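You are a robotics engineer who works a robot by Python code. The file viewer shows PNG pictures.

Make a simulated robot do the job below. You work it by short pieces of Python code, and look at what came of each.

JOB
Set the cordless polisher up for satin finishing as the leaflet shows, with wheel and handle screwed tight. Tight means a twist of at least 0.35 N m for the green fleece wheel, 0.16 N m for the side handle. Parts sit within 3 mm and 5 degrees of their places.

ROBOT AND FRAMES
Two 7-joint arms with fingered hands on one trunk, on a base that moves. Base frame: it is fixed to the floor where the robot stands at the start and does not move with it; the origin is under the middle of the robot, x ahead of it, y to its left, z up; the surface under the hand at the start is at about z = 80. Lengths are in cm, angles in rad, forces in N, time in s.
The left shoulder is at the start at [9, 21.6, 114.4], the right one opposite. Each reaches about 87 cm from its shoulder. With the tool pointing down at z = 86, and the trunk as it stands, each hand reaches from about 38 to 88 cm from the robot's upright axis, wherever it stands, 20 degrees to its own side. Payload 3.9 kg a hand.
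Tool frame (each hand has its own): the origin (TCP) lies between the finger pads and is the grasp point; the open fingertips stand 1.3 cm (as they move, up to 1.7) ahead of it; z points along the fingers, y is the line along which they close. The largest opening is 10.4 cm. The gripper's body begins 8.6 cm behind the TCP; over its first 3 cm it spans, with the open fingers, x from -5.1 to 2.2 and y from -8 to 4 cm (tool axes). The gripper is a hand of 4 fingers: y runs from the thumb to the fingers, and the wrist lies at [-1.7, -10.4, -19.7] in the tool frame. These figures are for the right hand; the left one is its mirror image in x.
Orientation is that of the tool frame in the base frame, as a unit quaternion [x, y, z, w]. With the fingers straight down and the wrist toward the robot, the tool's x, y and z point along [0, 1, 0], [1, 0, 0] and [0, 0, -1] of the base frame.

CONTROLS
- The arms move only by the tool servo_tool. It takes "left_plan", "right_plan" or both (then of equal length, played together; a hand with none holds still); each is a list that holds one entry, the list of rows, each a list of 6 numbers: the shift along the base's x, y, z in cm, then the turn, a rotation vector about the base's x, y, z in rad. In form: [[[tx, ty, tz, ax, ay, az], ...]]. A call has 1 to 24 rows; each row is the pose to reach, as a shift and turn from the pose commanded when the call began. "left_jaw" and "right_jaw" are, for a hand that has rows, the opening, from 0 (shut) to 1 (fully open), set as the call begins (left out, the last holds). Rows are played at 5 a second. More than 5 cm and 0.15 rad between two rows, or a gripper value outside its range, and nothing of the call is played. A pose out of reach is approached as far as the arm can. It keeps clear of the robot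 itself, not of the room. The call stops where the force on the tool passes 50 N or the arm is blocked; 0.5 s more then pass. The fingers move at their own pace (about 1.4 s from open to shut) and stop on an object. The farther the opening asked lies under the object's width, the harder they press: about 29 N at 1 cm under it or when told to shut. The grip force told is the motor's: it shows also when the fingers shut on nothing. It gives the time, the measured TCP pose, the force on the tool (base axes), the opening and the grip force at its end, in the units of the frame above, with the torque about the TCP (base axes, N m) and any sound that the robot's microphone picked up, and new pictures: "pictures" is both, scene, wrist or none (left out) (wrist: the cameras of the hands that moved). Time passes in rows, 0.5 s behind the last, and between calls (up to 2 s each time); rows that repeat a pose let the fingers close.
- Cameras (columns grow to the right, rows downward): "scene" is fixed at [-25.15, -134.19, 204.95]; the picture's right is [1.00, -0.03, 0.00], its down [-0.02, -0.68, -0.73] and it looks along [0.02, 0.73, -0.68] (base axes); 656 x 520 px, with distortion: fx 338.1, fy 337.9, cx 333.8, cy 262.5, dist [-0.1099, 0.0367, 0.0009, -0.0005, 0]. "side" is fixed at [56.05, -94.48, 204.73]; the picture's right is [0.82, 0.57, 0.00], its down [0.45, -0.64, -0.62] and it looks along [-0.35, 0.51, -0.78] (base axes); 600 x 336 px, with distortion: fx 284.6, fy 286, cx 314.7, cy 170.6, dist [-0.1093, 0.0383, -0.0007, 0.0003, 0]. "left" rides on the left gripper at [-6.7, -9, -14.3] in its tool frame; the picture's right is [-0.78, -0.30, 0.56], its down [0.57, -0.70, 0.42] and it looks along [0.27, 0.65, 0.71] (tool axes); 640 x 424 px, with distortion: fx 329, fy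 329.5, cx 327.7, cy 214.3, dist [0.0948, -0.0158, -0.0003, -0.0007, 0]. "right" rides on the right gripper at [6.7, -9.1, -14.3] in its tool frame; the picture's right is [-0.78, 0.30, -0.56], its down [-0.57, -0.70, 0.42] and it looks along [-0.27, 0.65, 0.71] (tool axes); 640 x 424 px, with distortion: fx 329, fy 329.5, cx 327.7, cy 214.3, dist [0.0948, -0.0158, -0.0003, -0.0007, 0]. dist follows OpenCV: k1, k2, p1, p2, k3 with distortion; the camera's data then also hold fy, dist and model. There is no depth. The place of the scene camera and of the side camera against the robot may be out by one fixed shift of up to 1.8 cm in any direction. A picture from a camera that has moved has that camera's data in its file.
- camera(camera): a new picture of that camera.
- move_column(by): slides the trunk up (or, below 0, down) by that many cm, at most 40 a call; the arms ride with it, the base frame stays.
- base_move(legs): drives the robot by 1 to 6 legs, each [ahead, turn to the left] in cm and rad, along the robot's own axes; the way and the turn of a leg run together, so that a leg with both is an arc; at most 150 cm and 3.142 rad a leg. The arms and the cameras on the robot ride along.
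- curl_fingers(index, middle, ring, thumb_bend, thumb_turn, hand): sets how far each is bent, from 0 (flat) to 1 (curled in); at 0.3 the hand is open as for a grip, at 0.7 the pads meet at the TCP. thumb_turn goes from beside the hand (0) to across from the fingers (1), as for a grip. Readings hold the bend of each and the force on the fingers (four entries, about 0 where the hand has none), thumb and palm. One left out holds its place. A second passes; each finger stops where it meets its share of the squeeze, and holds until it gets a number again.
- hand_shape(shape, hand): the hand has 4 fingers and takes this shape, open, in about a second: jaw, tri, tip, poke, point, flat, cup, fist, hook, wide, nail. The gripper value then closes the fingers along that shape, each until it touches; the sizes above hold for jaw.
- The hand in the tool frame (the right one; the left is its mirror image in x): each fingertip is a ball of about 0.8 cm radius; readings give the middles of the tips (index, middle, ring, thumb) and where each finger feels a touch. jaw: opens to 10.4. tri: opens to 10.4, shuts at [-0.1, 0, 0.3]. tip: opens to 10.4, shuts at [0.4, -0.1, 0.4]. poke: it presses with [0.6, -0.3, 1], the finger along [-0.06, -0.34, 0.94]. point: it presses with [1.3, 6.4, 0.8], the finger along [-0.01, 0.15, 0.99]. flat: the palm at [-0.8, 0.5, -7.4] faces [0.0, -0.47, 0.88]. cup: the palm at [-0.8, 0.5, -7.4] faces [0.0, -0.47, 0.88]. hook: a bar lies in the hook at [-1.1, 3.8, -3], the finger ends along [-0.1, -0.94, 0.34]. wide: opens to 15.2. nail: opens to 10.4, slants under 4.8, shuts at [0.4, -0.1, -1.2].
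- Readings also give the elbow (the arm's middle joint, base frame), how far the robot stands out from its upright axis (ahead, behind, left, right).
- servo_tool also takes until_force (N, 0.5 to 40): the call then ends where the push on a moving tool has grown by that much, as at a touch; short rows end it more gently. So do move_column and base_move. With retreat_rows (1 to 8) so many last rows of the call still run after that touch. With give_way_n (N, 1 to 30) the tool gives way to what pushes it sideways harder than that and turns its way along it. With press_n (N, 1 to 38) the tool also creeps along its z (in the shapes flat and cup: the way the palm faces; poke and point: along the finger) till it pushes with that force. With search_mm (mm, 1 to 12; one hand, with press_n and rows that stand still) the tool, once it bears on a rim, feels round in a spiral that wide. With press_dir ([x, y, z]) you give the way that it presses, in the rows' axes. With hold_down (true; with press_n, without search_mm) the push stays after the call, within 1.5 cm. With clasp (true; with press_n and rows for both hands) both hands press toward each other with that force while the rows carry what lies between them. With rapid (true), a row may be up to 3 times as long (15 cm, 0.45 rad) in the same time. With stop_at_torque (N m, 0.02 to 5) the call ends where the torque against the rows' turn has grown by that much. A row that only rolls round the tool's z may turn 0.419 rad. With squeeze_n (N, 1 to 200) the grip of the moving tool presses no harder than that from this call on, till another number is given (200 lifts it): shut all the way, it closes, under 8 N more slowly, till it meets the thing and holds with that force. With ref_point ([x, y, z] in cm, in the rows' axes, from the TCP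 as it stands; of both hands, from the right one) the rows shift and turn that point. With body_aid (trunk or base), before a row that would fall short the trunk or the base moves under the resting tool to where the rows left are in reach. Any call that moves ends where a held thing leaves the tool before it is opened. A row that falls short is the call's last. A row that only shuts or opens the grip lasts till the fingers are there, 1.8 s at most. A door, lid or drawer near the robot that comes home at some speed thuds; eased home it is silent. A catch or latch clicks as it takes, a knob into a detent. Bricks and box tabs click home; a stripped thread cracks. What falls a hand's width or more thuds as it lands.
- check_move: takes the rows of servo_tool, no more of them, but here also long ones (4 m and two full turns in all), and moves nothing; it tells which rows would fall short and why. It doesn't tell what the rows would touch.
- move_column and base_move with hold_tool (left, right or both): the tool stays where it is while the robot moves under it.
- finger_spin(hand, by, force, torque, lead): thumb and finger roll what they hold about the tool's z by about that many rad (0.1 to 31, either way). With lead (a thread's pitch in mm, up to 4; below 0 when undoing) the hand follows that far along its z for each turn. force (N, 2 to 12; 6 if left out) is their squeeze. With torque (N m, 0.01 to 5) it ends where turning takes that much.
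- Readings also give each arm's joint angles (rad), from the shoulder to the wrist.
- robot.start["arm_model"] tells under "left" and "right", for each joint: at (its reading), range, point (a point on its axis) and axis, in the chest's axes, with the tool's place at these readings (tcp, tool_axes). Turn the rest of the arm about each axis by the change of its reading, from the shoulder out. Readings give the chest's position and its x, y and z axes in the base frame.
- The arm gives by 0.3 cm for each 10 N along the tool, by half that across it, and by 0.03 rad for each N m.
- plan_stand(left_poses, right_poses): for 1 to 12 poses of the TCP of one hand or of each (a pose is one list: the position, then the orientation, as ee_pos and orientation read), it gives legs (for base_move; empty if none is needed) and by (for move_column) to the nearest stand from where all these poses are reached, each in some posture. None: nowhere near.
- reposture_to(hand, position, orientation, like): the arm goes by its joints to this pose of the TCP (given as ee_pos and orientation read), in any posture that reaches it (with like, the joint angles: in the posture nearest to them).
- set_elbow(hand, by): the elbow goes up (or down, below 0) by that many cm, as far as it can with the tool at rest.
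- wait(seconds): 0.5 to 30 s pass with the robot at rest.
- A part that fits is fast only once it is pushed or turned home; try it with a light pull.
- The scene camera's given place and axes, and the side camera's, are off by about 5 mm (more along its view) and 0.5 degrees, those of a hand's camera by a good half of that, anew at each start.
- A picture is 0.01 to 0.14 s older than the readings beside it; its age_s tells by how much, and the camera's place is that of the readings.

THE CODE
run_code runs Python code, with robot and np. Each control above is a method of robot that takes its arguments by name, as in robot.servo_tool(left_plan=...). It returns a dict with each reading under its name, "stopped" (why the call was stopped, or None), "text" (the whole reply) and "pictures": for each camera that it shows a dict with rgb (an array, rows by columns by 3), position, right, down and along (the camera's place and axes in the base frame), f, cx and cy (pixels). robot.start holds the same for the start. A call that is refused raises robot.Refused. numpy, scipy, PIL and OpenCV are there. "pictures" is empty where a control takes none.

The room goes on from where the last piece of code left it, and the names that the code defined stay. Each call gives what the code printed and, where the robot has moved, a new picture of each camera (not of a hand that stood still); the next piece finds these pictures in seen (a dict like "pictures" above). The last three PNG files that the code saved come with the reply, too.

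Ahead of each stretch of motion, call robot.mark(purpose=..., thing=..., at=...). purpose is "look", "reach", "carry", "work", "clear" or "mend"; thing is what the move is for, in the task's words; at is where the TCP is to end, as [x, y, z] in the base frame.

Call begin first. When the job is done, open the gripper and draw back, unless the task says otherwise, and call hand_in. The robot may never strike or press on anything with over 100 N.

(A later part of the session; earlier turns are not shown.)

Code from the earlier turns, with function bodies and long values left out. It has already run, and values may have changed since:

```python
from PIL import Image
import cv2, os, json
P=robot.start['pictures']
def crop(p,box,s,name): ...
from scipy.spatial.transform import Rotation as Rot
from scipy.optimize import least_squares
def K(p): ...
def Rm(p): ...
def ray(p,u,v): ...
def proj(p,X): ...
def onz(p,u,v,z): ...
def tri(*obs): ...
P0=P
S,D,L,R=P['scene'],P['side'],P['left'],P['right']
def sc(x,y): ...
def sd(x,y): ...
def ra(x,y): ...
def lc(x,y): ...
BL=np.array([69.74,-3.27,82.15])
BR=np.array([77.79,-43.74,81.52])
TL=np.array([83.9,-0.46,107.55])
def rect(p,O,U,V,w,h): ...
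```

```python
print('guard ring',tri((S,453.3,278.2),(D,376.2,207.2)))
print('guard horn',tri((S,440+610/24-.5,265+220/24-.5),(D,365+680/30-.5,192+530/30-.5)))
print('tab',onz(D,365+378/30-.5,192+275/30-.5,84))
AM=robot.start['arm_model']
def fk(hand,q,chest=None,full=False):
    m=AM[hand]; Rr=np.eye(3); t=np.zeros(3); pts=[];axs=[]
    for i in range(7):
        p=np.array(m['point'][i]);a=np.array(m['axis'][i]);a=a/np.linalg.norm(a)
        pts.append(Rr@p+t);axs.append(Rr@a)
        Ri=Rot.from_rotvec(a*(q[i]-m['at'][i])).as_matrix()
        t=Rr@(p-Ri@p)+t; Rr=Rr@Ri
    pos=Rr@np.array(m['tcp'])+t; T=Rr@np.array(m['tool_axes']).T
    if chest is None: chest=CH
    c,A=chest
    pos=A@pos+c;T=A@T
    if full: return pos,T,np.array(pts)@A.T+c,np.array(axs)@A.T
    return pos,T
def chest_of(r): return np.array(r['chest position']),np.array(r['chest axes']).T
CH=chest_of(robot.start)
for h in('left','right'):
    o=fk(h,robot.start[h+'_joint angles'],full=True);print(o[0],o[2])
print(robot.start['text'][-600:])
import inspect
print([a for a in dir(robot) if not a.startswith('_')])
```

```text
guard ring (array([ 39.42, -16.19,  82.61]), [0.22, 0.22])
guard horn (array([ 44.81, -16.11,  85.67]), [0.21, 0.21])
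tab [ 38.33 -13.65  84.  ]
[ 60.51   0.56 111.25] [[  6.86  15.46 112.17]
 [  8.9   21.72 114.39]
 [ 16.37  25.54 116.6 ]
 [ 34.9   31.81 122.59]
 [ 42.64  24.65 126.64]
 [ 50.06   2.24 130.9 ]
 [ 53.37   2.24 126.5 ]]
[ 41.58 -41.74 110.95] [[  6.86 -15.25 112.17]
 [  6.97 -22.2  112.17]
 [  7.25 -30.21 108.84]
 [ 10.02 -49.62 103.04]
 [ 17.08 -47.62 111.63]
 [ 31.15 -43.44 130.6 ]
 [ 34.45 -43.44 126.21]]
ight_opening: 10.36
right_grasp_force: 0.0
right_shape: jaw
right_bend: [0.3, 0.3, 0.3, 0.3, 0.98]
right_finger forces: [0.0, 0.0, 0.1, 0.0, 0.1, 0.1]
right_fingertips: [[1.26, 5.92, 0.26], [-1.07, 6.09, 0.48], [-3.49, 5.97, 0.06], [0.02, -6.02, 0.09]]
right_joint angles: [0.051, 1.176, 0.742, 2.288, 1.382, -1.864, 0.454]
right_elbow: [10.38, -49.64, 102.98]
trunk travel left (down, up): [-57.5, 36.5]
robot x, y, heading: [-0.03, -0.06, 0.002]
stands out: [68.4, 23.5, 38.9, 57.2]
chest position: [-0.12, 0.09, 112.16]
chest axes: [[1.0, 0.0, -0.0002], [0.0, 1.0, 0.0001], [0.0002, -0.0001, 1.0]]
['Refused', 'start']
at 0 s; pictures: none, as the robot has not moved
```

```python
def Rdown(psi_deg):
    a=np.radians(psi_deg); y=np.array([np.cos(a),np.sin(a),0]); z=np.array([0,0,-1.]); return np.array([np.cross(y,z),y,z]).T
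ST=dict(robot.start)
def upd(r):
    global ST,CH
    ST.update({k:v for k,v in r.items()}); 
    if 'chest position' in r: CH=chest_of(ST)
    return r
def pose(h): return np.array(ST[h+'_ee_pos'],float),Rot.from_quat(ST[h+'_orientation']).as_matrix()
def row(p0,R0,p,Rr): return list(map(float,np.r_[np.array(p)-p0,Rot.from_matrix(Rr@R0.T).as_rotvec()]))
def path(p0,R0,wps,step=4.0,rstep=0.14):
    # wps: list of (pos,R); returns absolute poses
    out=[];pa,Ra=np.array(p0,float),R0
    for p,Rr in wps:
        p=np.array(p,float);rv=Rot.from_matrix(Rr@Ra.T).as_rotvec()
        n=max(1,int(np.ceil(max(np.linalg.norm(p-pa)/step,np.linalg.norm(rv)/rstep)-1e-6)))
        for i in range(1,n+1): out.append((pa+(p-pa)*i/n,Rot.from_rotvec(rv*i/n).as_matrix()@Ra))
        pa,Ra=p,Rr
    return out
def chk(h,wps):
    p0,R0=pose(h)
    r=robot.check_move(**{h+'_plan':[[row(p0,R0,p,Rr) for p,Rr in wps]]}); return r['text']
def ik(h,p,Rr,q0,chest=None,w=0.02):
    lo,hi=np.array(AM[h]['range']).T
    def f(q):
        a,T=fk(h,q,chest); return np.r_[a-p,30*Rot.from_matrix(T@Rr.T).as_rotvec(),w*(q-q0)]
    s=least_squares(f,np.clip(q0,lo+.031,hi-.031),bounds=(lo+.03,hi-.03)); return s.x,np.linalg.norm(s.fun[:6])
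G=np.array([39.4,-16.2,84.]);N=np.array([58.7,-37.4,93.])
for h in('right',):
  for a,b in((-72,99),(108,-80),(18,189),(18,-171)):
    wps=[(G+[0,0,15],Rdown(a)),(G,Rdown(a)),(G+[0,0,15],Rdown(a))]+[(G+[0,0,15]+(N+[0,0,6]-G-[0,0,15])*t,Rdown(a+(b-a)*t)) for t in(.25,.5,.75,1)]+[(N,Rdown(b))]
    print(h,a,b,chk(h,wps))
```

```text
right -72 99 right hand would fall short: row 1, 2, 3, 4, 5, 7, 8 (row 1: joint 4 at its end (1 is at the shoulder); short by 20.8 cm and 0.925 rad; another posture of the arm reaches the last pose; with body_aid the robot looks for a place from which the rows are in reach)
right fingertips at the last pose, as now bent (base frame): [[56.7, -31.8, 92.7], [58.9, -31.3, 92.6], [61.3, -31.1, 93.0], [59.7, -43.4, 92.9]]
right 108 -80 every row is in reach
right fingertips at the last pose, as now bent (base frame): [[61.0, -43.0, 92.7], [58.8, -43.5, 92.6], [56.4, -43.9, 93.0], [57.7, -31.5, 92.9]]
right 18 189 right hand would fall short: row 1, 2, 3, 4, 6, 7, 8 (row 1: joint 4 at its end (1 is at the shoulder); short by 17.5 cm and 0.192 rad; another posture of the arm reaches the last pose; with body_aid the robot looks for a place from which the rows are in reach)
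right fingertips at the last pose, as now bent (base frame): [[53.2, -39.5, 92.7], [52.7, -37.3, 92.6], [52.4, -34.9, 93.0], [64.7, -36.5, 92.9]]
right 18 -171 right hand would fall short: row 1, 2, 3, 4, 5, 6, 7, 8 (row 1: joint 4 at its end (1 is at the shoulder); short by 17.5 cm and 0.192 rad; another posture of the arm reaches the last pose; with body_aid the robot looks for a place from which the rows are in reach)
right fingertips at the last pose, as now bent (base frame): [[53.2, -39.5, 92.7], [52.7, -37.3, 92.6], [52.4, -34.9, 93.0], [64.7, -36.5, 92.9]]
at 0 s; pictures: scene, side
```

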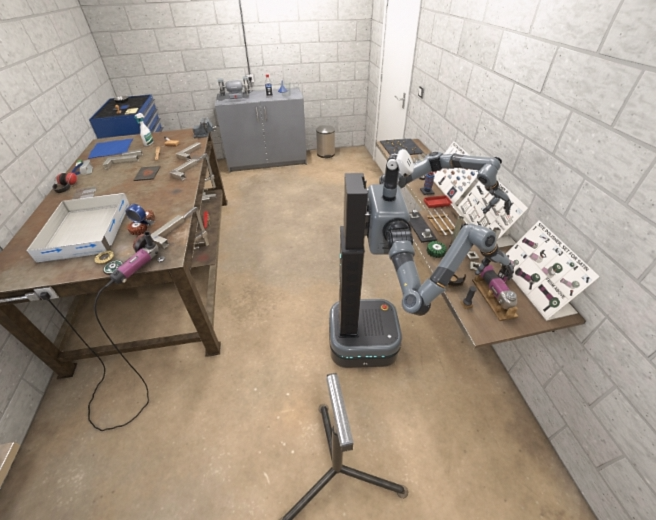

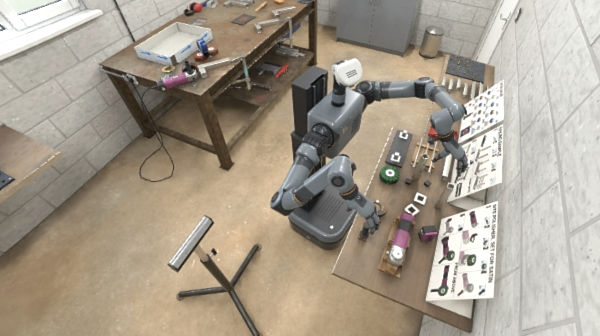

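```python
CAMT={}
for h in('left','right'):
    p,Rr=pose(h);c=P0[h]
    CAMT[h]=(Rr.T@(c['position']-p),Rm(c)@Rr)
    print(CAMT[h])
def vcam(h,p,Rr):
    c=dict(P0[h]);c['position']=np.array(p)+Rr@CAMT[h][0];M=CAMT[h][1]@Rr.T
    c['right'],c['down'],c['along']=M;return c
for p,psi in(([40,-24,102],70),([39,-26,100],60),([40,-22,98],90),([40,-24,96],90),([39.4,-17,94],108),([39.4,-17,84],108),([38,-28,102],50)):
    c=vcam('right',p,Rdown(psi));print(p,psi,c['position'],proj(c,[G,N,[53.5,-12,88],[35.7,6,84],[66,-17,88]]).round(0).tolist())
    print(chk('right',[(p,Rdown(psi))]).split('\n')[0])
```

```text
(array([ -6.59,  -9.08, -14.32]), array([[-0.77, -0.3 ,  0.56],
       [ 0.58, -0.7 ,  0.42],
       [ 0.27,  0.65,  0.71]]))
(array([  6.69,  -8.94, -14.27]), array([[-0.77,  0.3 , -0.56],
       [-0.57, -0.7 ,  0.42],
       [-0.27,  0.65,  0.71]]))
[40, -24, 102] 70 [ 30.66 -30.11 116.27] [[225.0, 256.0], [466.0, 548.0], [356.0, 241.0], [226.0, 94.0], [433.0, 301.0]]
every row is in reach
[39, -26, 100] 60 [ 28.74 -30.4  114.27] [[229.0, 231.0], [492.0, 452.0], [354.0, 200.0], [196.0, 59.0], [432.0, 248.0]]
every row is in reach
[40, -22, 98] 90 [ 33.31 -30.94 112.27] [[257.0, 268.0], [488.0, 841.0], [401.0, 296.0], [306.0, 121.0], [483.0, 403.0]]
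every row is in reach
[40, -24, 96] 90 [ 33.31 -32.94 110.27] [[275.0, 244.0], [528.0, 793.0], [418.0, 274.0], [318.0, 103.0], [501.0, 381.0]]
every row is in reach
[39.4, -17, 94] 108 [ 35.8  -27.57 108.27] [[258.0, 312.0], [-401.0, -18494.0], [434.0, 402.0], [359.0, 163.0], [540.0, 626.0]]
every row is in reach
[39.4, -17, 84] 108 [ 35.8  -27.57  98.27] [[333.0, 272.0], [579084.0, 2122506.0], [580.0, 401.0], [422.0, 110.0], [769.0, 725.0]]
every row is in reach
[38, -28, 102] 50 [ 27.13 -30.55 116.27] [[212.0, 219.0], [464.0, 371.0], [327.0, 174.0], [147.0, 47.0], [403.0, 209.0]]
every row is in reach
at 0 s; pictures: scene, side
```

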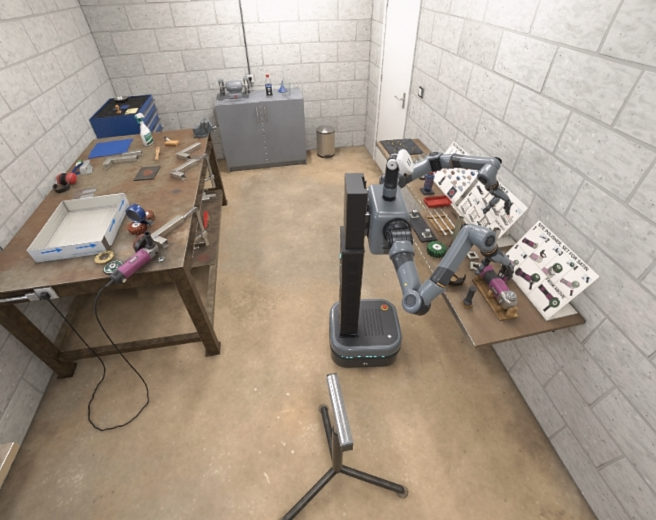

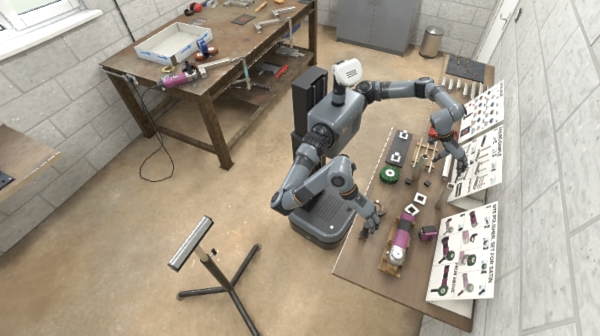

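```python
CMD={h:pose(h) for h in('left','right')}
LOG=[]
def brief(r,h):
    ks=['clock','stopped',h+'_ee_pos',h+'_force',h+'_wrist_torque',h+'_opening',h+'_grasp_force',h+'_finger forces',h+'_joint angles',h+'_elbow']
    print({k.replace(h+'_',''):r.get(k) for k in ks})
    p,Rr=pose(h);print('  yaw %.1f'%np.degrees(np.arctan2(Rr[1,1],Rr[0,1])),'z',Rr[:,2].round(3).tolist())
    for l in r['text'].split('\n'):
        k=l.split(':')[0]
        if k not in r or any(w in k for w in('sound','touch','mean')): print('  |',l)
def play(h,poses,jaw=None,show=True,**kw):
    p0,R0=CMD[h]
    a={h+'_plan':[[row(p0,R0,p,Rr) for p,Rr in poses]]}
    if jaw is not None:a[h+'_jaw']=jaw
    r=upd(robot.servo_tool(**a,**kw));LOG.append(r)
    if r['stopped'] or any(k in kw for k in('press_n','give_way_n')): CMD[h]=pose(h)
    else: CMD[h]=(np.array(poses[-1][0],float),poses[-1][1])
    if show: brief(r,h)
    return r
def go(h,wps,jaw=None,step=4.0,rstep=0.14,hold=0,**kw):
    ps=path(*CMD[h],wps,step,rstep);ps+= [ps[-1]]*hold
    while len(ps)>24:
        r=play(h,ps[:24],jaw,**kw);ps=ps[24:]
        if r['stopped']:return r
    return play(h,ps,jaw,**kw)
robot.mark(purpose='reach',thing='guard',at=[39.4,-16.2,84])
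r=go('right',[([40,-24,100],Rdown(70))])
print(r['text'])
```

```text
{'clock': 2.2, 'stopped': None, 'ee_pos': [40.16, -23.97, 99.86], 'force': [-0.4, 0.0, 0.6], 'wrist_torque': [-0.01, 0.03, 0.02], 'opening': 10.36, 'grasp_force': 0.0, 'finger forces': [0.0, 0.0, 0.0, 0.0, 0.0, 0.1], 'joint angles': [0.105, 1.112, 0.347, 2.403, 1.815, -1.606, -0.335], 'elbow': [11.64, -48.38, 100.58]}
  yaw 70.1 z [-0.001, -0.004, -1.0]
clock: 2.2
left_ee_pos: [60.83, 0.62, 111.31]
left_orientation: [0.707, 0.707, -0.001, 0.001]
left_force: [0.2, 0.6, -0.4]
left_wrist_torque: [0.01, -0.02, 0.01]
left_opening: 10.35
left_grasp_force: 0.0
left_shape: jaw
left_bend: [0.3, 0.3, 0.3, 0.3, 0.98]
left_finger forces: [0.1, 0.0, 0.1, 0.0, 0.0, 0.0]
left_fingertips: [[-1.08, 5.89, 0.36], [1.09, 6.02, 0.43], [3.55, 6.03, 0.04], [-0.05, -5.98, 0.11]]
left_joint angles: [1.703, 0.817, -1.075, 1.422, -1.888, 1.525, -2.192]
left_elbow: [34.85, 31.61, 122.27]
right_ee_pos: [40.16, -23.97, 99.86]
right_orientation: [0.173, 0.985, -0.002, 0.0]
right_force: [-0.4, 0.0, 0.6]
right_wrist_torque: [-0.01, 0.03, 0.02]
right_opening: 10.36
right_grasp_force: 0.0
right_shape: jaw
right_bend: [0.3, 0.3, 0.3, 0.3, 0.98]
right_finger forces: [0.0, 0.0, 0.0, 0.0, 0.0, 0.1]
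right_fingertips: [[1.26, 5.92, 0.26], [-1.07, 6.09, 0.48], [-3.5, 6.01, 0.01], [0.02, -6.02, 0.09]]
right_joint angles: [0.105, 1.112, 0.347, 2.403, 1.815, -1.606, -0.335]
right_elbow: [11.64, -48.38, 100.58]
right joints allow a turn about the tool's z of: [0.349, -2.967]
trunk travel left (down, up): [-57.5, 36.5]
robot x, y, heading: [-0.03, -0.06, 0.002]
stands out: [68.4, 23.5, 38.9, 56.5]
chest position: [0.08, 0.05, 112.13]
chest axes: [[1.0, 0.0001, -0.0005], [-0.0001, 1.0, -0.0002], [0.0005, 0.0002, 1.0]]
at 2 s; pictures: scene, right, side
```

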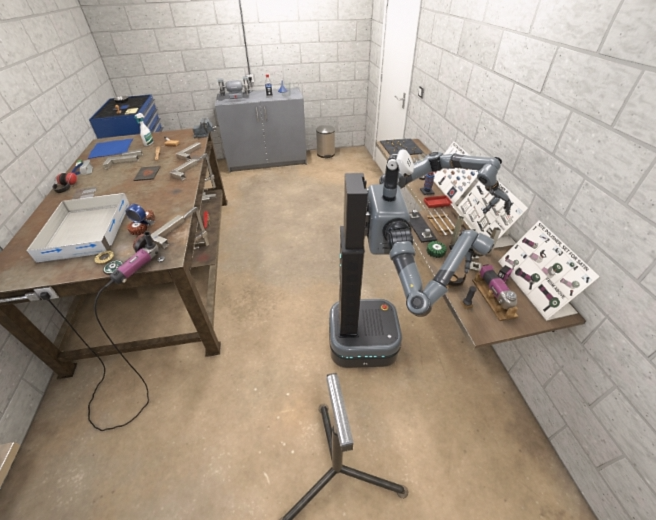

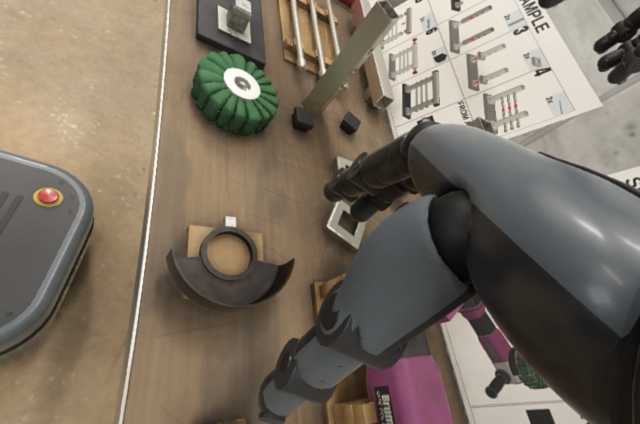

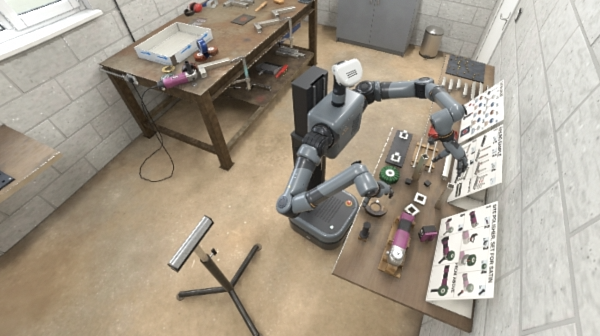

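```python
P1=dict(seen);R1=seen['right']
def gcrop(p,box,s,name,gamma=0.6,pts=None,lines=None):
    a=(255*(p['rgb']/255.)**gamma).astype(np.uint8)
    x0,y0,x1,y1=box
    M=np.array([[s,0,-x0*s],[0,s,-y0*s]],float)   # pixel centre (x0,y0) -> (0,0)
    b=cv2.warpAffine(a,M,(int((x1-x0)*s),int((y1-y0)*s)),flags=cv2.INTER_CUBIC)
    if pts is not None:
        for u,v in proj(p,pts): cv2.circle(b,(int(round((u-x0)*s)),int(round((v-y0)*s))),2,(255,0,0),-1)
    for ln in lines or []:
        uv=(proj(p,ln)-[x0,y0])*s; cv2.polylines(b,[np.round(uv*16).astype(np.int32)],False,(0,255,255),1,cv2.LINE_AA,4)
    Image.fromarray(b).save(name)
gcrop(R1,(155,205,305,320),9,'a.png')
gcrop(R1,(180,40,290,145),9,'b.png')
gcrop(seen['side'],(355,190,395,225),25,'c.png')
```

```text
at 2 s; pictures: a.png, b.png, c.png
```

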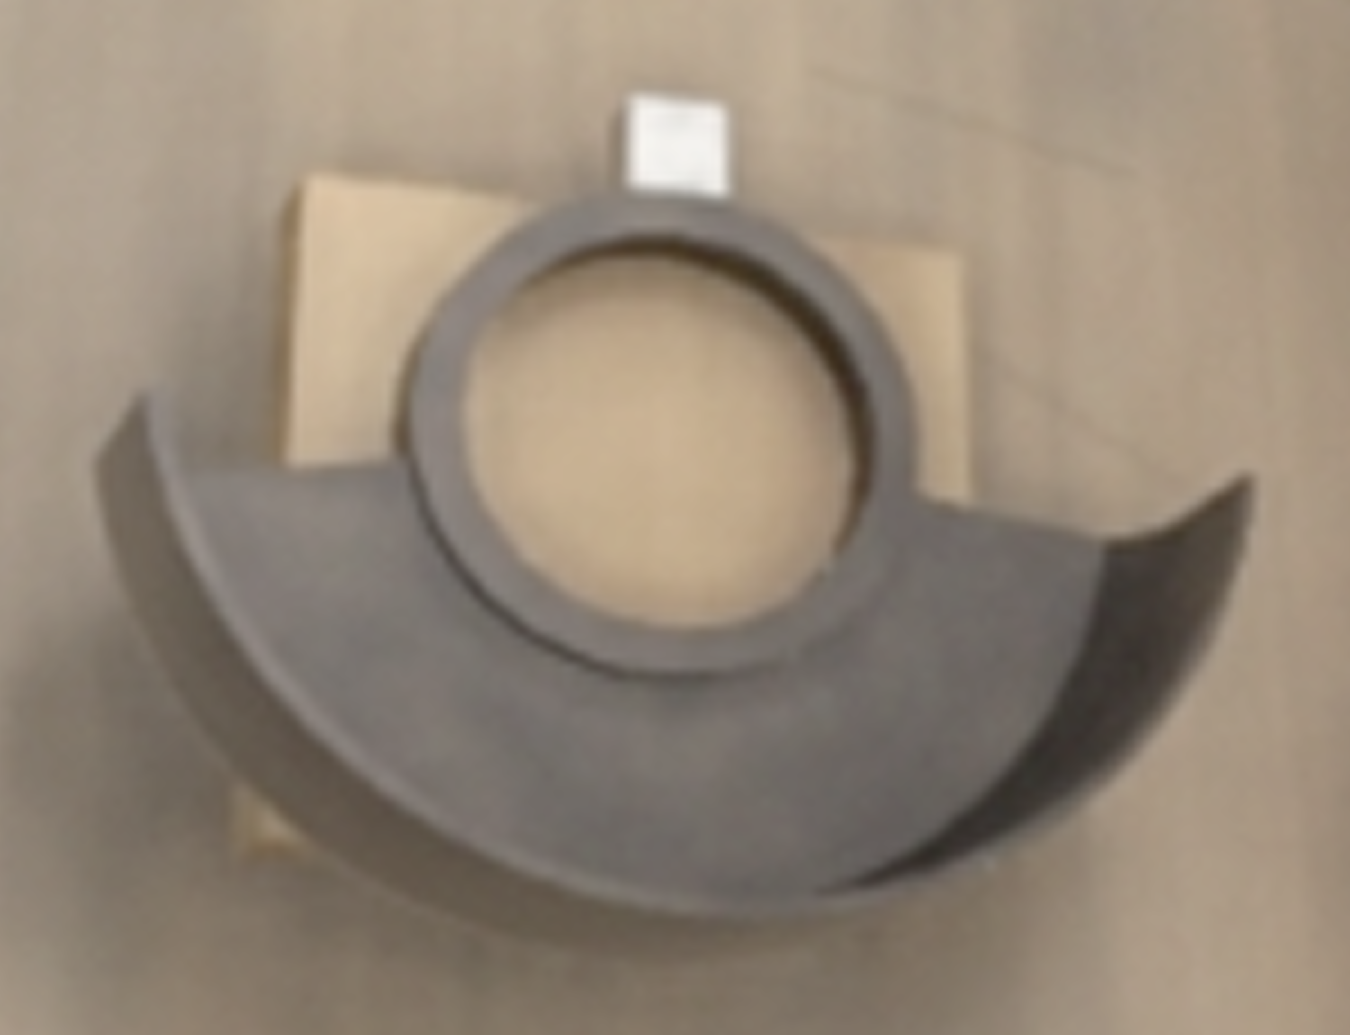

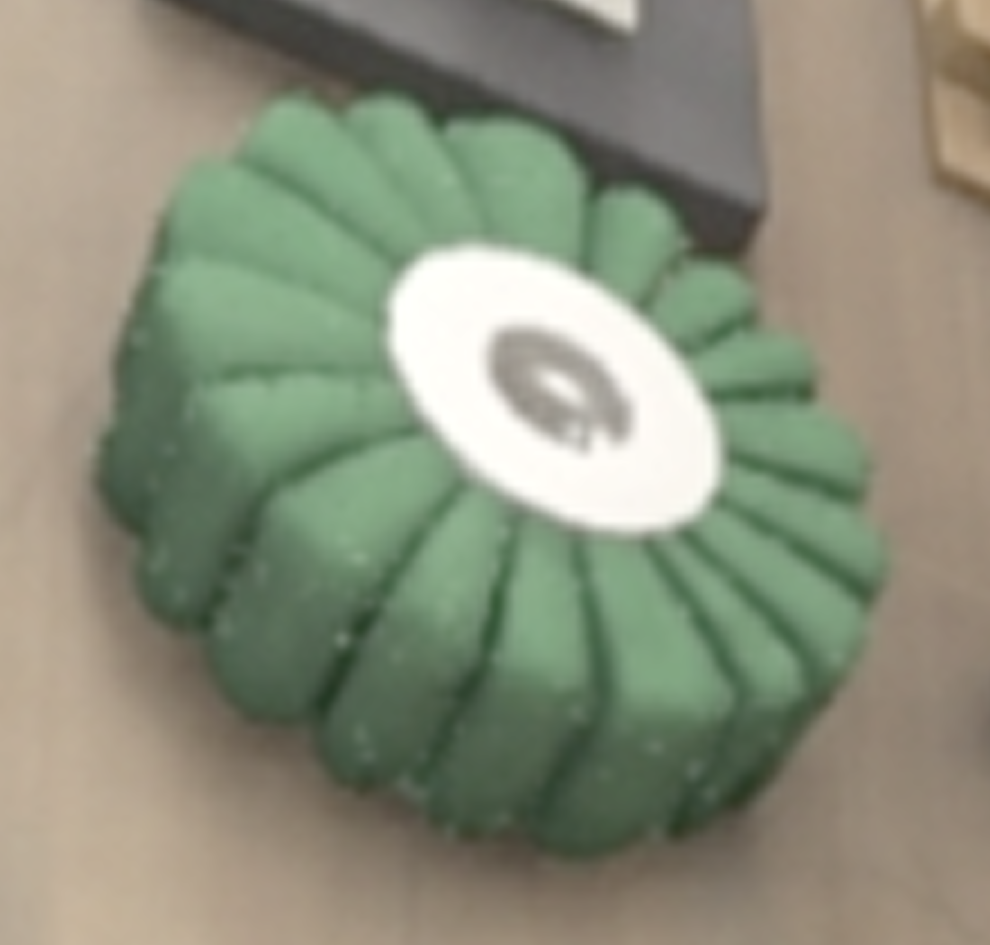

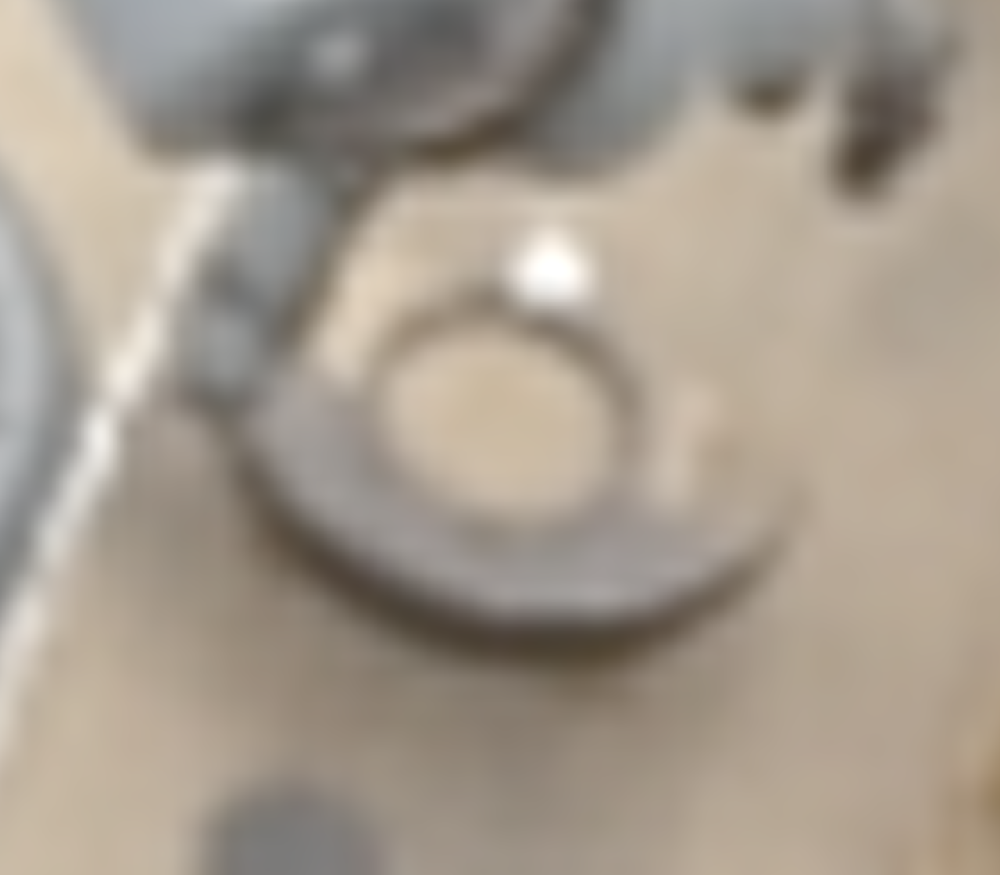

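```python
def cp(box,s,pts): return np.array(pts,float)/s+box[:2]
def circ_res(p,uv,c,r,z):
    return np.array([np.linalg.norm(onz(p,u,v,z)[:2]-c)-r for u,v in uv])
b=(155,205)
g1=dict(ro=cp(b,9,[(410,420),(650,192),(918,460),(680,672),(480,590),(480,255),(830,260)]),
 ri=cp(b,9,[(465,420),(650,235),(875,450),(680,630),(520,570),(530,280),(790,285)]),
 wt=cp(b,9,[(140,395),(235,665),(400,810),(600,900),(750,918),(1180,700),(1255,475)]),
 wb=cp(b,9,[(95,460),(190,730),(400,900),(600,958)]),
 fl=cp(b,9,[(1105,540),(1050,720),(900,855)]))
for zr in(82,82.6,83.2):
    def f(x):
        c=x[:2];return np.r_[circ_res(R1,g1['ro'],c,x[2],zr),circ_res(R1,g1['ri'],c,x[3],zr),circ_res(R1,g1['wt'],c,x[4],x[5]),circ_res(R1,g1['wb'],c,x[4],x[6]),circ_res(R1,g1['fl'],c,x[4]-.2,x[7])]
    s=least_squares(f,[39.4,-16,2.6,2.2,5.5,85,82,82.3]);print(zr,s.x,np.abs(s.fun).max());c=s.x[:2]
    for nm,uv,z in(('hornL',g1['wt'][0],s.x[5]),('hornR',g1['wt'][-1],s.x[5]),('botL',g1['wb'][0],s.x[6]),('flR',g1['fl'][0],s.x[7])):
        d=onz(R1,*uv,z)[:2]-c;print(nm,np.degrees(np.arctan2(d[1],d[0])).round(1),end=' ')
    for uv in cp(b,9,[(628,95),(725,103),(732,195),(628,190)]):
        d=onz(R1,*uv,zr)[:2]-c;print(np.degrees(np.arctan2(d[1],d[0])).round(1),np.linalg.norm(d).round(2),end='; ')
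    print()
print(tri((R1,155+662/9,205+432/9),(D,355+505/25,190+420/25),(S,453.3,278.2)))
print('wheel',tri((R1,180+556/9,40+388/9),sc(184,582),sd(300,464)))
gcrop(R1,(280,100,460,424),4,'a.png')
gcrop(seen['scene'],(430,255,520,325),12,'b.png')
```

```text
82 [ 39.71 -15.86   2.94   2.4    6.13  84.57  82.38  80.97] 0.34012243024107836
hornL -159.7 hornR 0.4 botL -160.7 flR 3.3 108.0 4.22; 91.9 4.3; 87.3 3.1; 111.1 2.97; 
82.6 [ 39.55 -16.12   2.89   2.35   6.02  85.12  82.97  81.6 ] 0.33093427044476353
hornL -159.7 hornR 0.4 botL -160.7 flR 3.3 108.0 4.14; 91.9 4.22; 87.3 3.04; 111.2 2.92; 
83.2 [ 39.38 -16.39   2.83   2.31   5.9   85.67  83.57  82.23] 0.32174387919811753
hornL -159.7 hornR 0.4 botL -160.7 flR 3.2 108.0 4.06; 91.9 4.14; 87.3 2.98; 111.2 2.86; 
(array([ 39.1 , -16.67,  83.28]), [0.16, 0.22, 0.11])
wheel (array([36.05,  6.03, 84.92]), [0.72, 0.82, 0.35])
at 2 s; pictures: a.png, b.png
```

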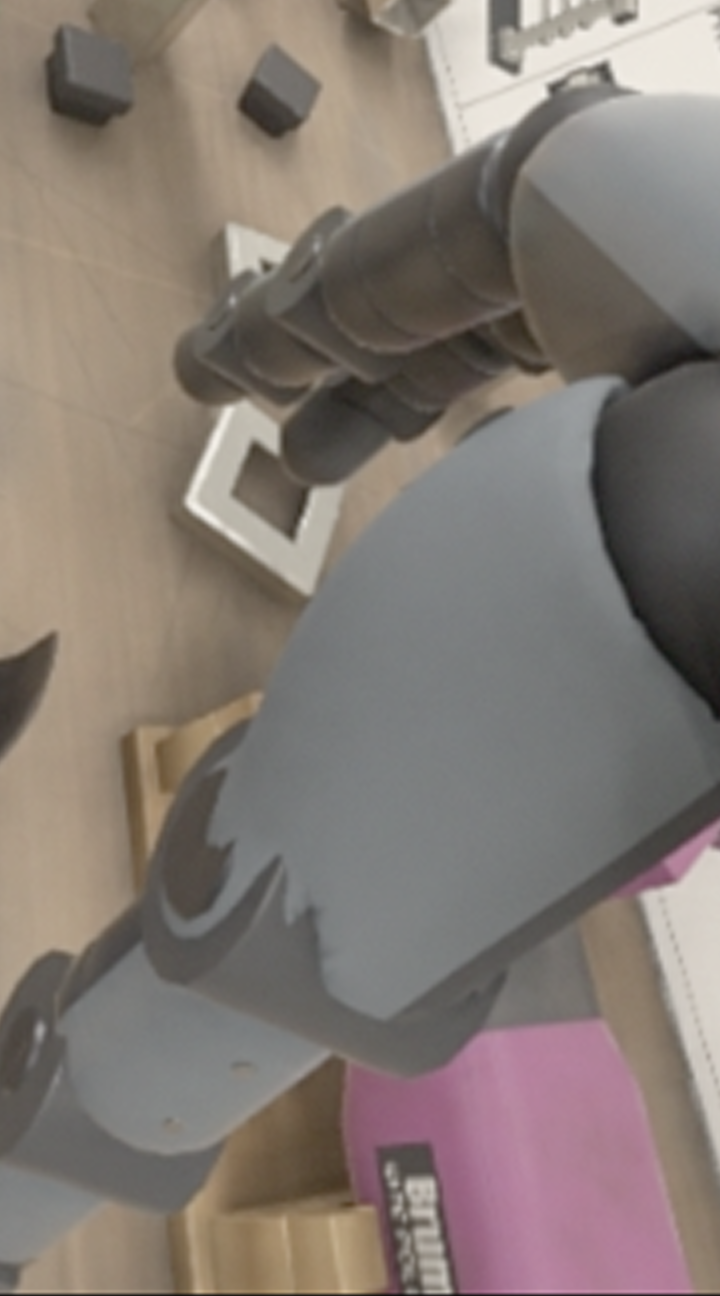

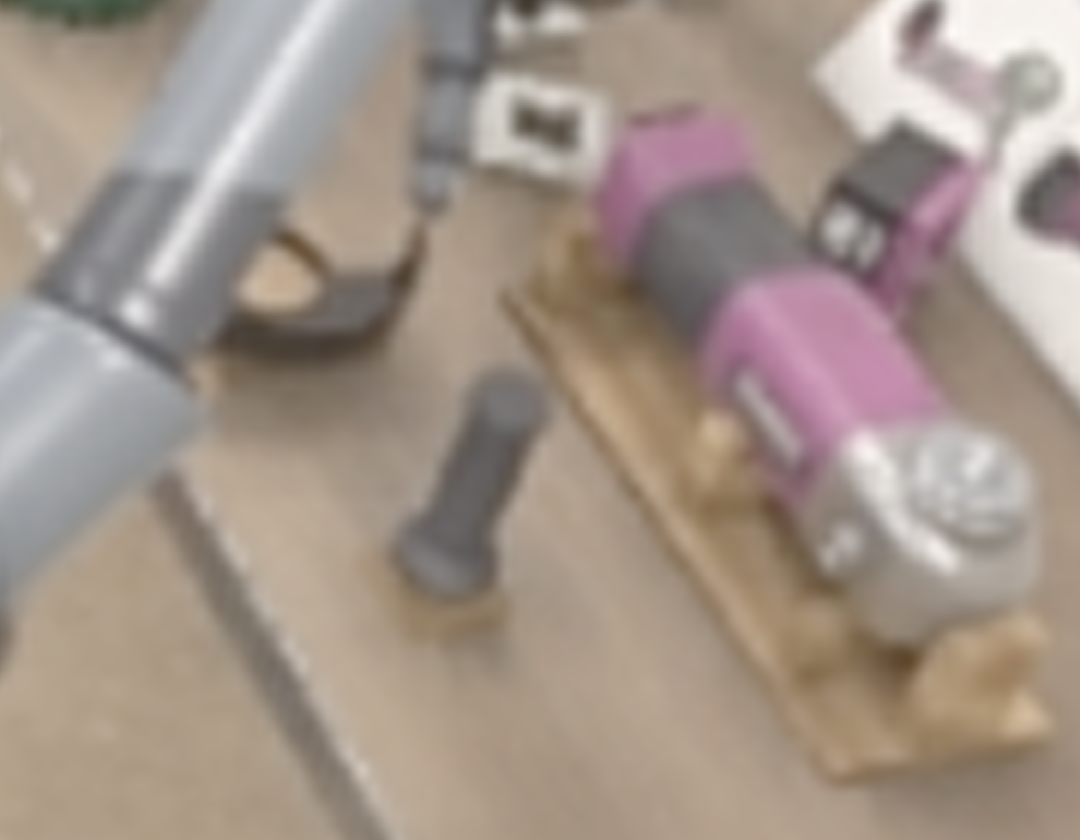

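```python
def dirv(a): a=np.radians(a);return np.array([np.cos(a),np.sin(a),0])
def Rx(a):return Rot.from_euler('x',a,degrees=True).as_matrix()
def Ry(a):return Rot.from_euler('y',a,degrees=True).as_matrix()
def Rz(a):return Rot.from_euler('z',a,degrees=True).as_matrix()
Rg=Rdown(100)@Rx(5);print(Rg[:,1])
Gc=np.array([39.45,-16.3,83.0])
pg=Gc-1.04*dirv(100)
print(chk('right',[(pg+[0,0,6],Rg),(pg,Rg)]))
r=upd(robot.hand_shape(shape='wide',hand='right'));print(r['right_fingertips'],r['right_opening'])
r=go('right',[(pg+[0,0,7],Rg)],jaw=0.82,step=3,rstep=.12)
print(r['right_fingertips'])
```

```text
[-0.17  0.98 -0.09]
every row is in reach
right fingertips at the last pose, as now bent (base frame): [[37.4, -11.8, 82.3], [39.6, -11.3, 82.2], [42.0, -10.9, 82.6], [40.6, -23.3, 83.5]]
[[1.48, 8.23, -1.31], [-1.07, 8.21, -1.14], [-3.69, 8.18, -1.38], [-0.02, -8.31, -1.3]] 14.38
{'clock': 4.7, 'stopped': None, 'ee_pos': [39.67, -17.32, 89.94], 'force': [0.1, 0.1, -0.1], 'wrist_torque': [0.0, 0.01, 0.03], 'opening': 12.32, 'grasp_force': 0.0, 'finger forces': [0.0, 0.0, 0.0, 0.0, 0.0, 0.0], 'joint angles': [0.298, 1.045, -0.183, 2.356, 1.689, -1.595, -0.719], 'elbow': [16.7, -46.62, 99.09]}
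  yaw 100.1 z [0.018, -0.087, -0.996]
[[1.36, 6.94, -0.31], [-1.05, 6.97, -0.21], [-3.6, 6.99, -0.57], [0.0, -6.99, -0.41]]
at 5 s; pictures: scene, right, side
```

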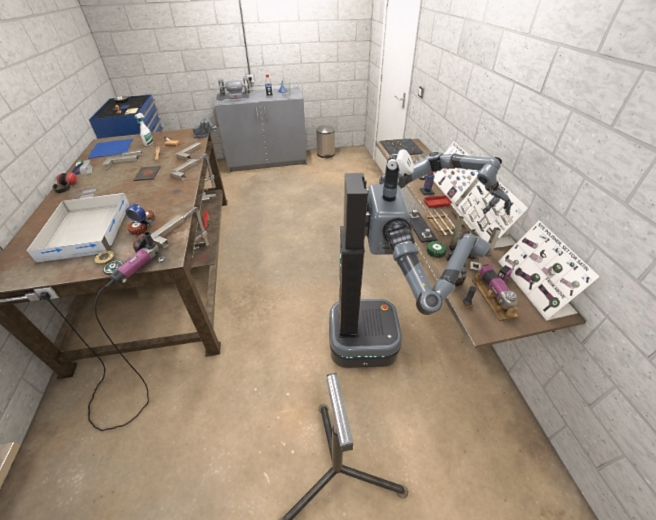

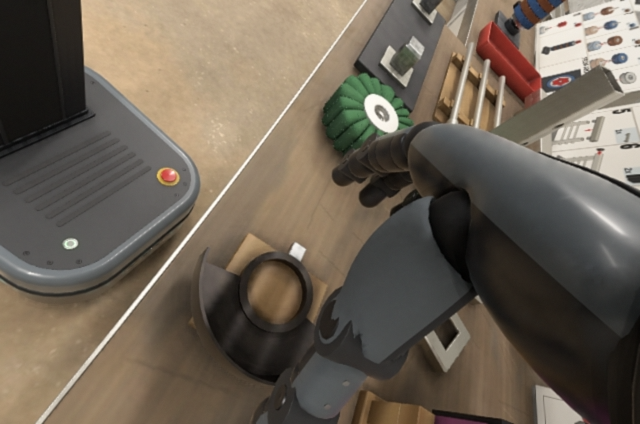

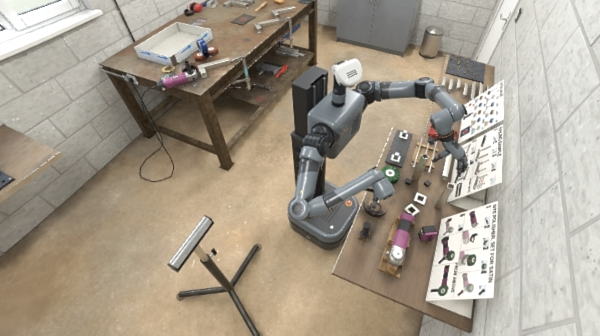

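```python
P2=dict(seen);R2=seen['right'];ST2=dict(ST)
gcrop(R2,(180,225,335,390),7,'a.png',0.5)
tips=np.array(ST['right_fingertips']);p,Rr=pose('right')
T=tips@Rr.T+p
def ball(c,r,cam):
    d=c-cam['position'];D_=np.linalg.norm(d);d/=D_;a=np.cross(d,[0,0,1.]);a/=np.linalg.norm(a);b=np.cross(d,a)
    t=np.linspace(0,2*np.pi,40);return c+r*(np.outer(np.cos(t),a)+np.outer(np.sin(t),b))
gcrop(R2,(310,60,430,220),7,'b.png',0.5,lines=[ball(c,.8,R2) for c in T])
```

```text
at 5 s; pictures: a.png, b.png
```

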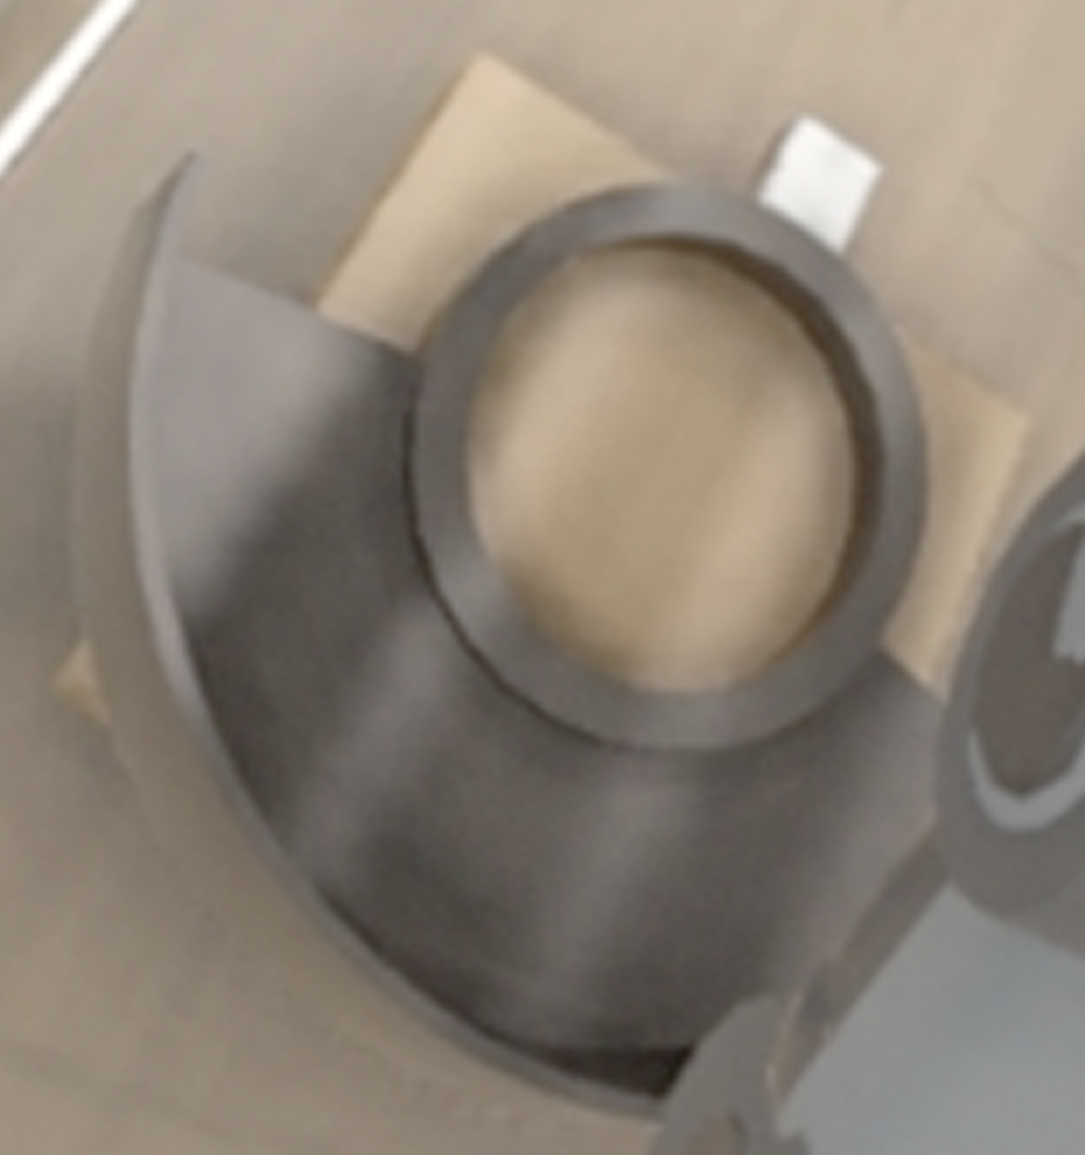

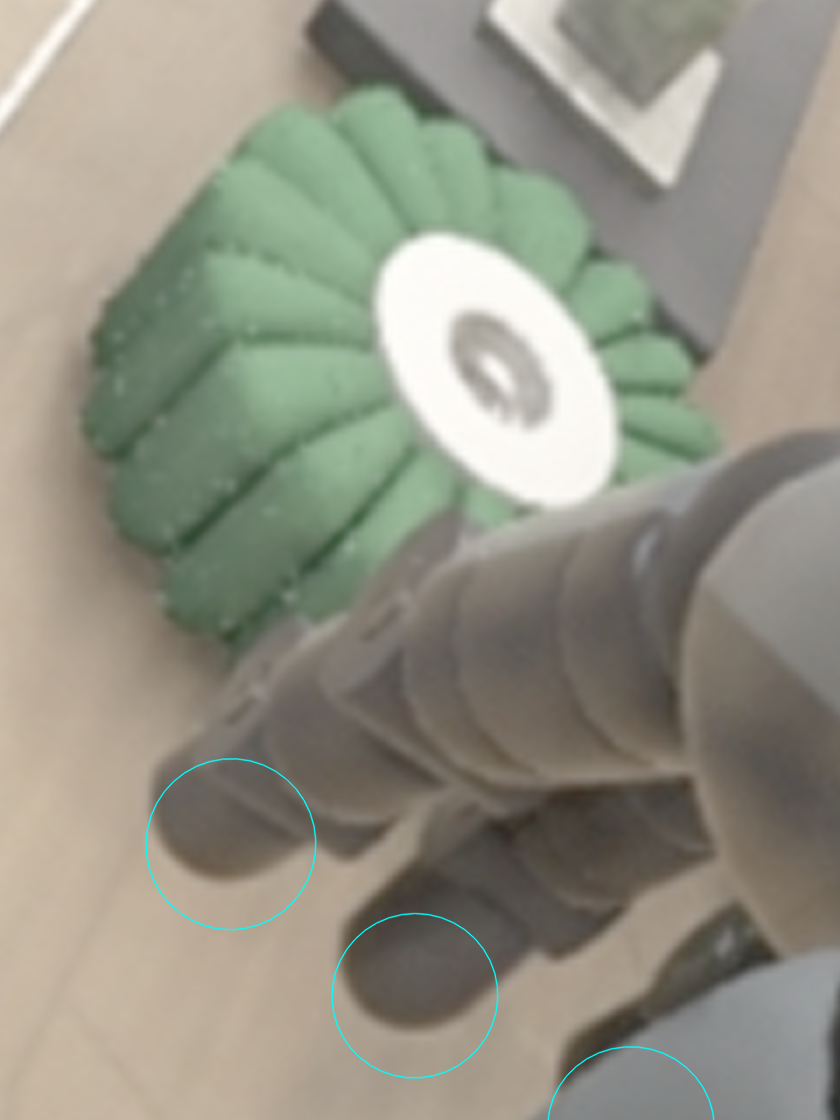

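```python
b1=(155,205);b2=(180,225)
def q1(x,y):return (R1,*cp(b1,9,(x,y)))
def q2(x,y):return (R2,*cp(b2,7,(x,y)))
pairs=dict(tab1=(q1(628,95),q2(805,113)),tab2=(q1(725,103),q2(882,167)),blk1=(q1(305,175),q2(483,52)),blk2=(q1(962,250),q2(1030,415)),horn=(q1(148,392),q2(197,150)),
 wheel=((R1,180+556/9,40+388/9),(R2,310+498/7,60+370/7)),scr=(q1(975,355),q2(965,183)),blk3=(q1(245,848),q2(58,688)))
for k,v in pairs.items():print(k,tri(*v))
g2=dict(ro=cp(b2,7,[(414,440),(660,182),(928,490),(680,750),(480,655),(500,250),(850,270)]),
 ri=cp(b2,7,[(470,450),(660,236),(885,480),(680,692),(530,620),(545,280),(810,295)]),
 wt=cp(b2,7,[(190,152),(131,430),(165,670),(300,900),(480,1055),(650,1115)]),
 wb=cp(b2,7,[(135,212),(74,480),(110,730)]),
 fl=cp(b2,7,[(690,1048),(560,1048)]))
def f(x):
    c=x[:2];o=[]
    for p,g in((R1,g1),(R2,g2)):
        o+=[circ_res(p,g['ro'],c,x[2],x[8]),circ_res(p,g['ri'],c,x[3],x[8]),circ_res(p,g['wt'],c,x[4],x[5]),circ_res(p,g['wb'],c,x[4],x[6]),circ_res(p,g['fl'],c,x[4]-.25,x[7])]
    return np.concatenate(o)
s=least_squares(f,[39.4,-16,2.6,2.2,5.5,85,82,82.3,83],loss='soft_l1',f_scale=.05);print(s.x,s.fun)
```

```text
tab1 (array([ 38.58, -11.42,  81.22]), [0.02, 0.02])
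tab2 (array([ 39.95, -10.72,  80.46]), [0.06, 0.06])
blk1 (array([ 35.27, -13.72,  81.3 ]), [0.06, 0.06])
blk2 (array([ 44.26, -10.49,  78.07]), [0.06, 0.06])
horn (array([ 33.95, -18.27,  85.25]), [0.05, 0.05])
wheel (array([36.78,  6.59, 83.95]), [0.02, 0.02])
scr (array([ 35.27, -24.25, 102.28]), [0.13, 0.13])
blk3 (array([ 36.35, -21.42,  82.18]), [0.06, 0.06])
[ 39.52 -16.26   2.87   2.33   5.98  85.3   83.22  81.88  82.77] [-0.01  0.08  0.01 -0.1  -0.02  0.04  0.1  -0.03  0.07  0.02 -0.03  0.06  0.02  0.03  0.02  0.1  -0.   -0.02 -0.03  0.03  0.05 -0.03  0.05 -0.01 -0.06  0.03
 -0.05 -0.34  0.   -0.05 -0.02  0.04  0.06 -0.05 -0.07 -0.01 -0.1  -0.02  0.05  0.04 -0.05 -0.11  0.01  0.01  0.05  0.    0.02  0.01 -0.01 -0.    0.06 -0.21
 -0.28]
at 5 s; pictures: none, as the robot has not moved
```

```python
gcrop(P2['side'],(365,120,465,290),9,'a.png',0.8)
gcrop(P2['scene'],(410,190,560,350),8,'b.png',0.8)
gcrop(R2,(330,0,640,424),3,'c.png',0.7)
```

```text
at 5 s; pictures: a.png, b.png, c.png
```

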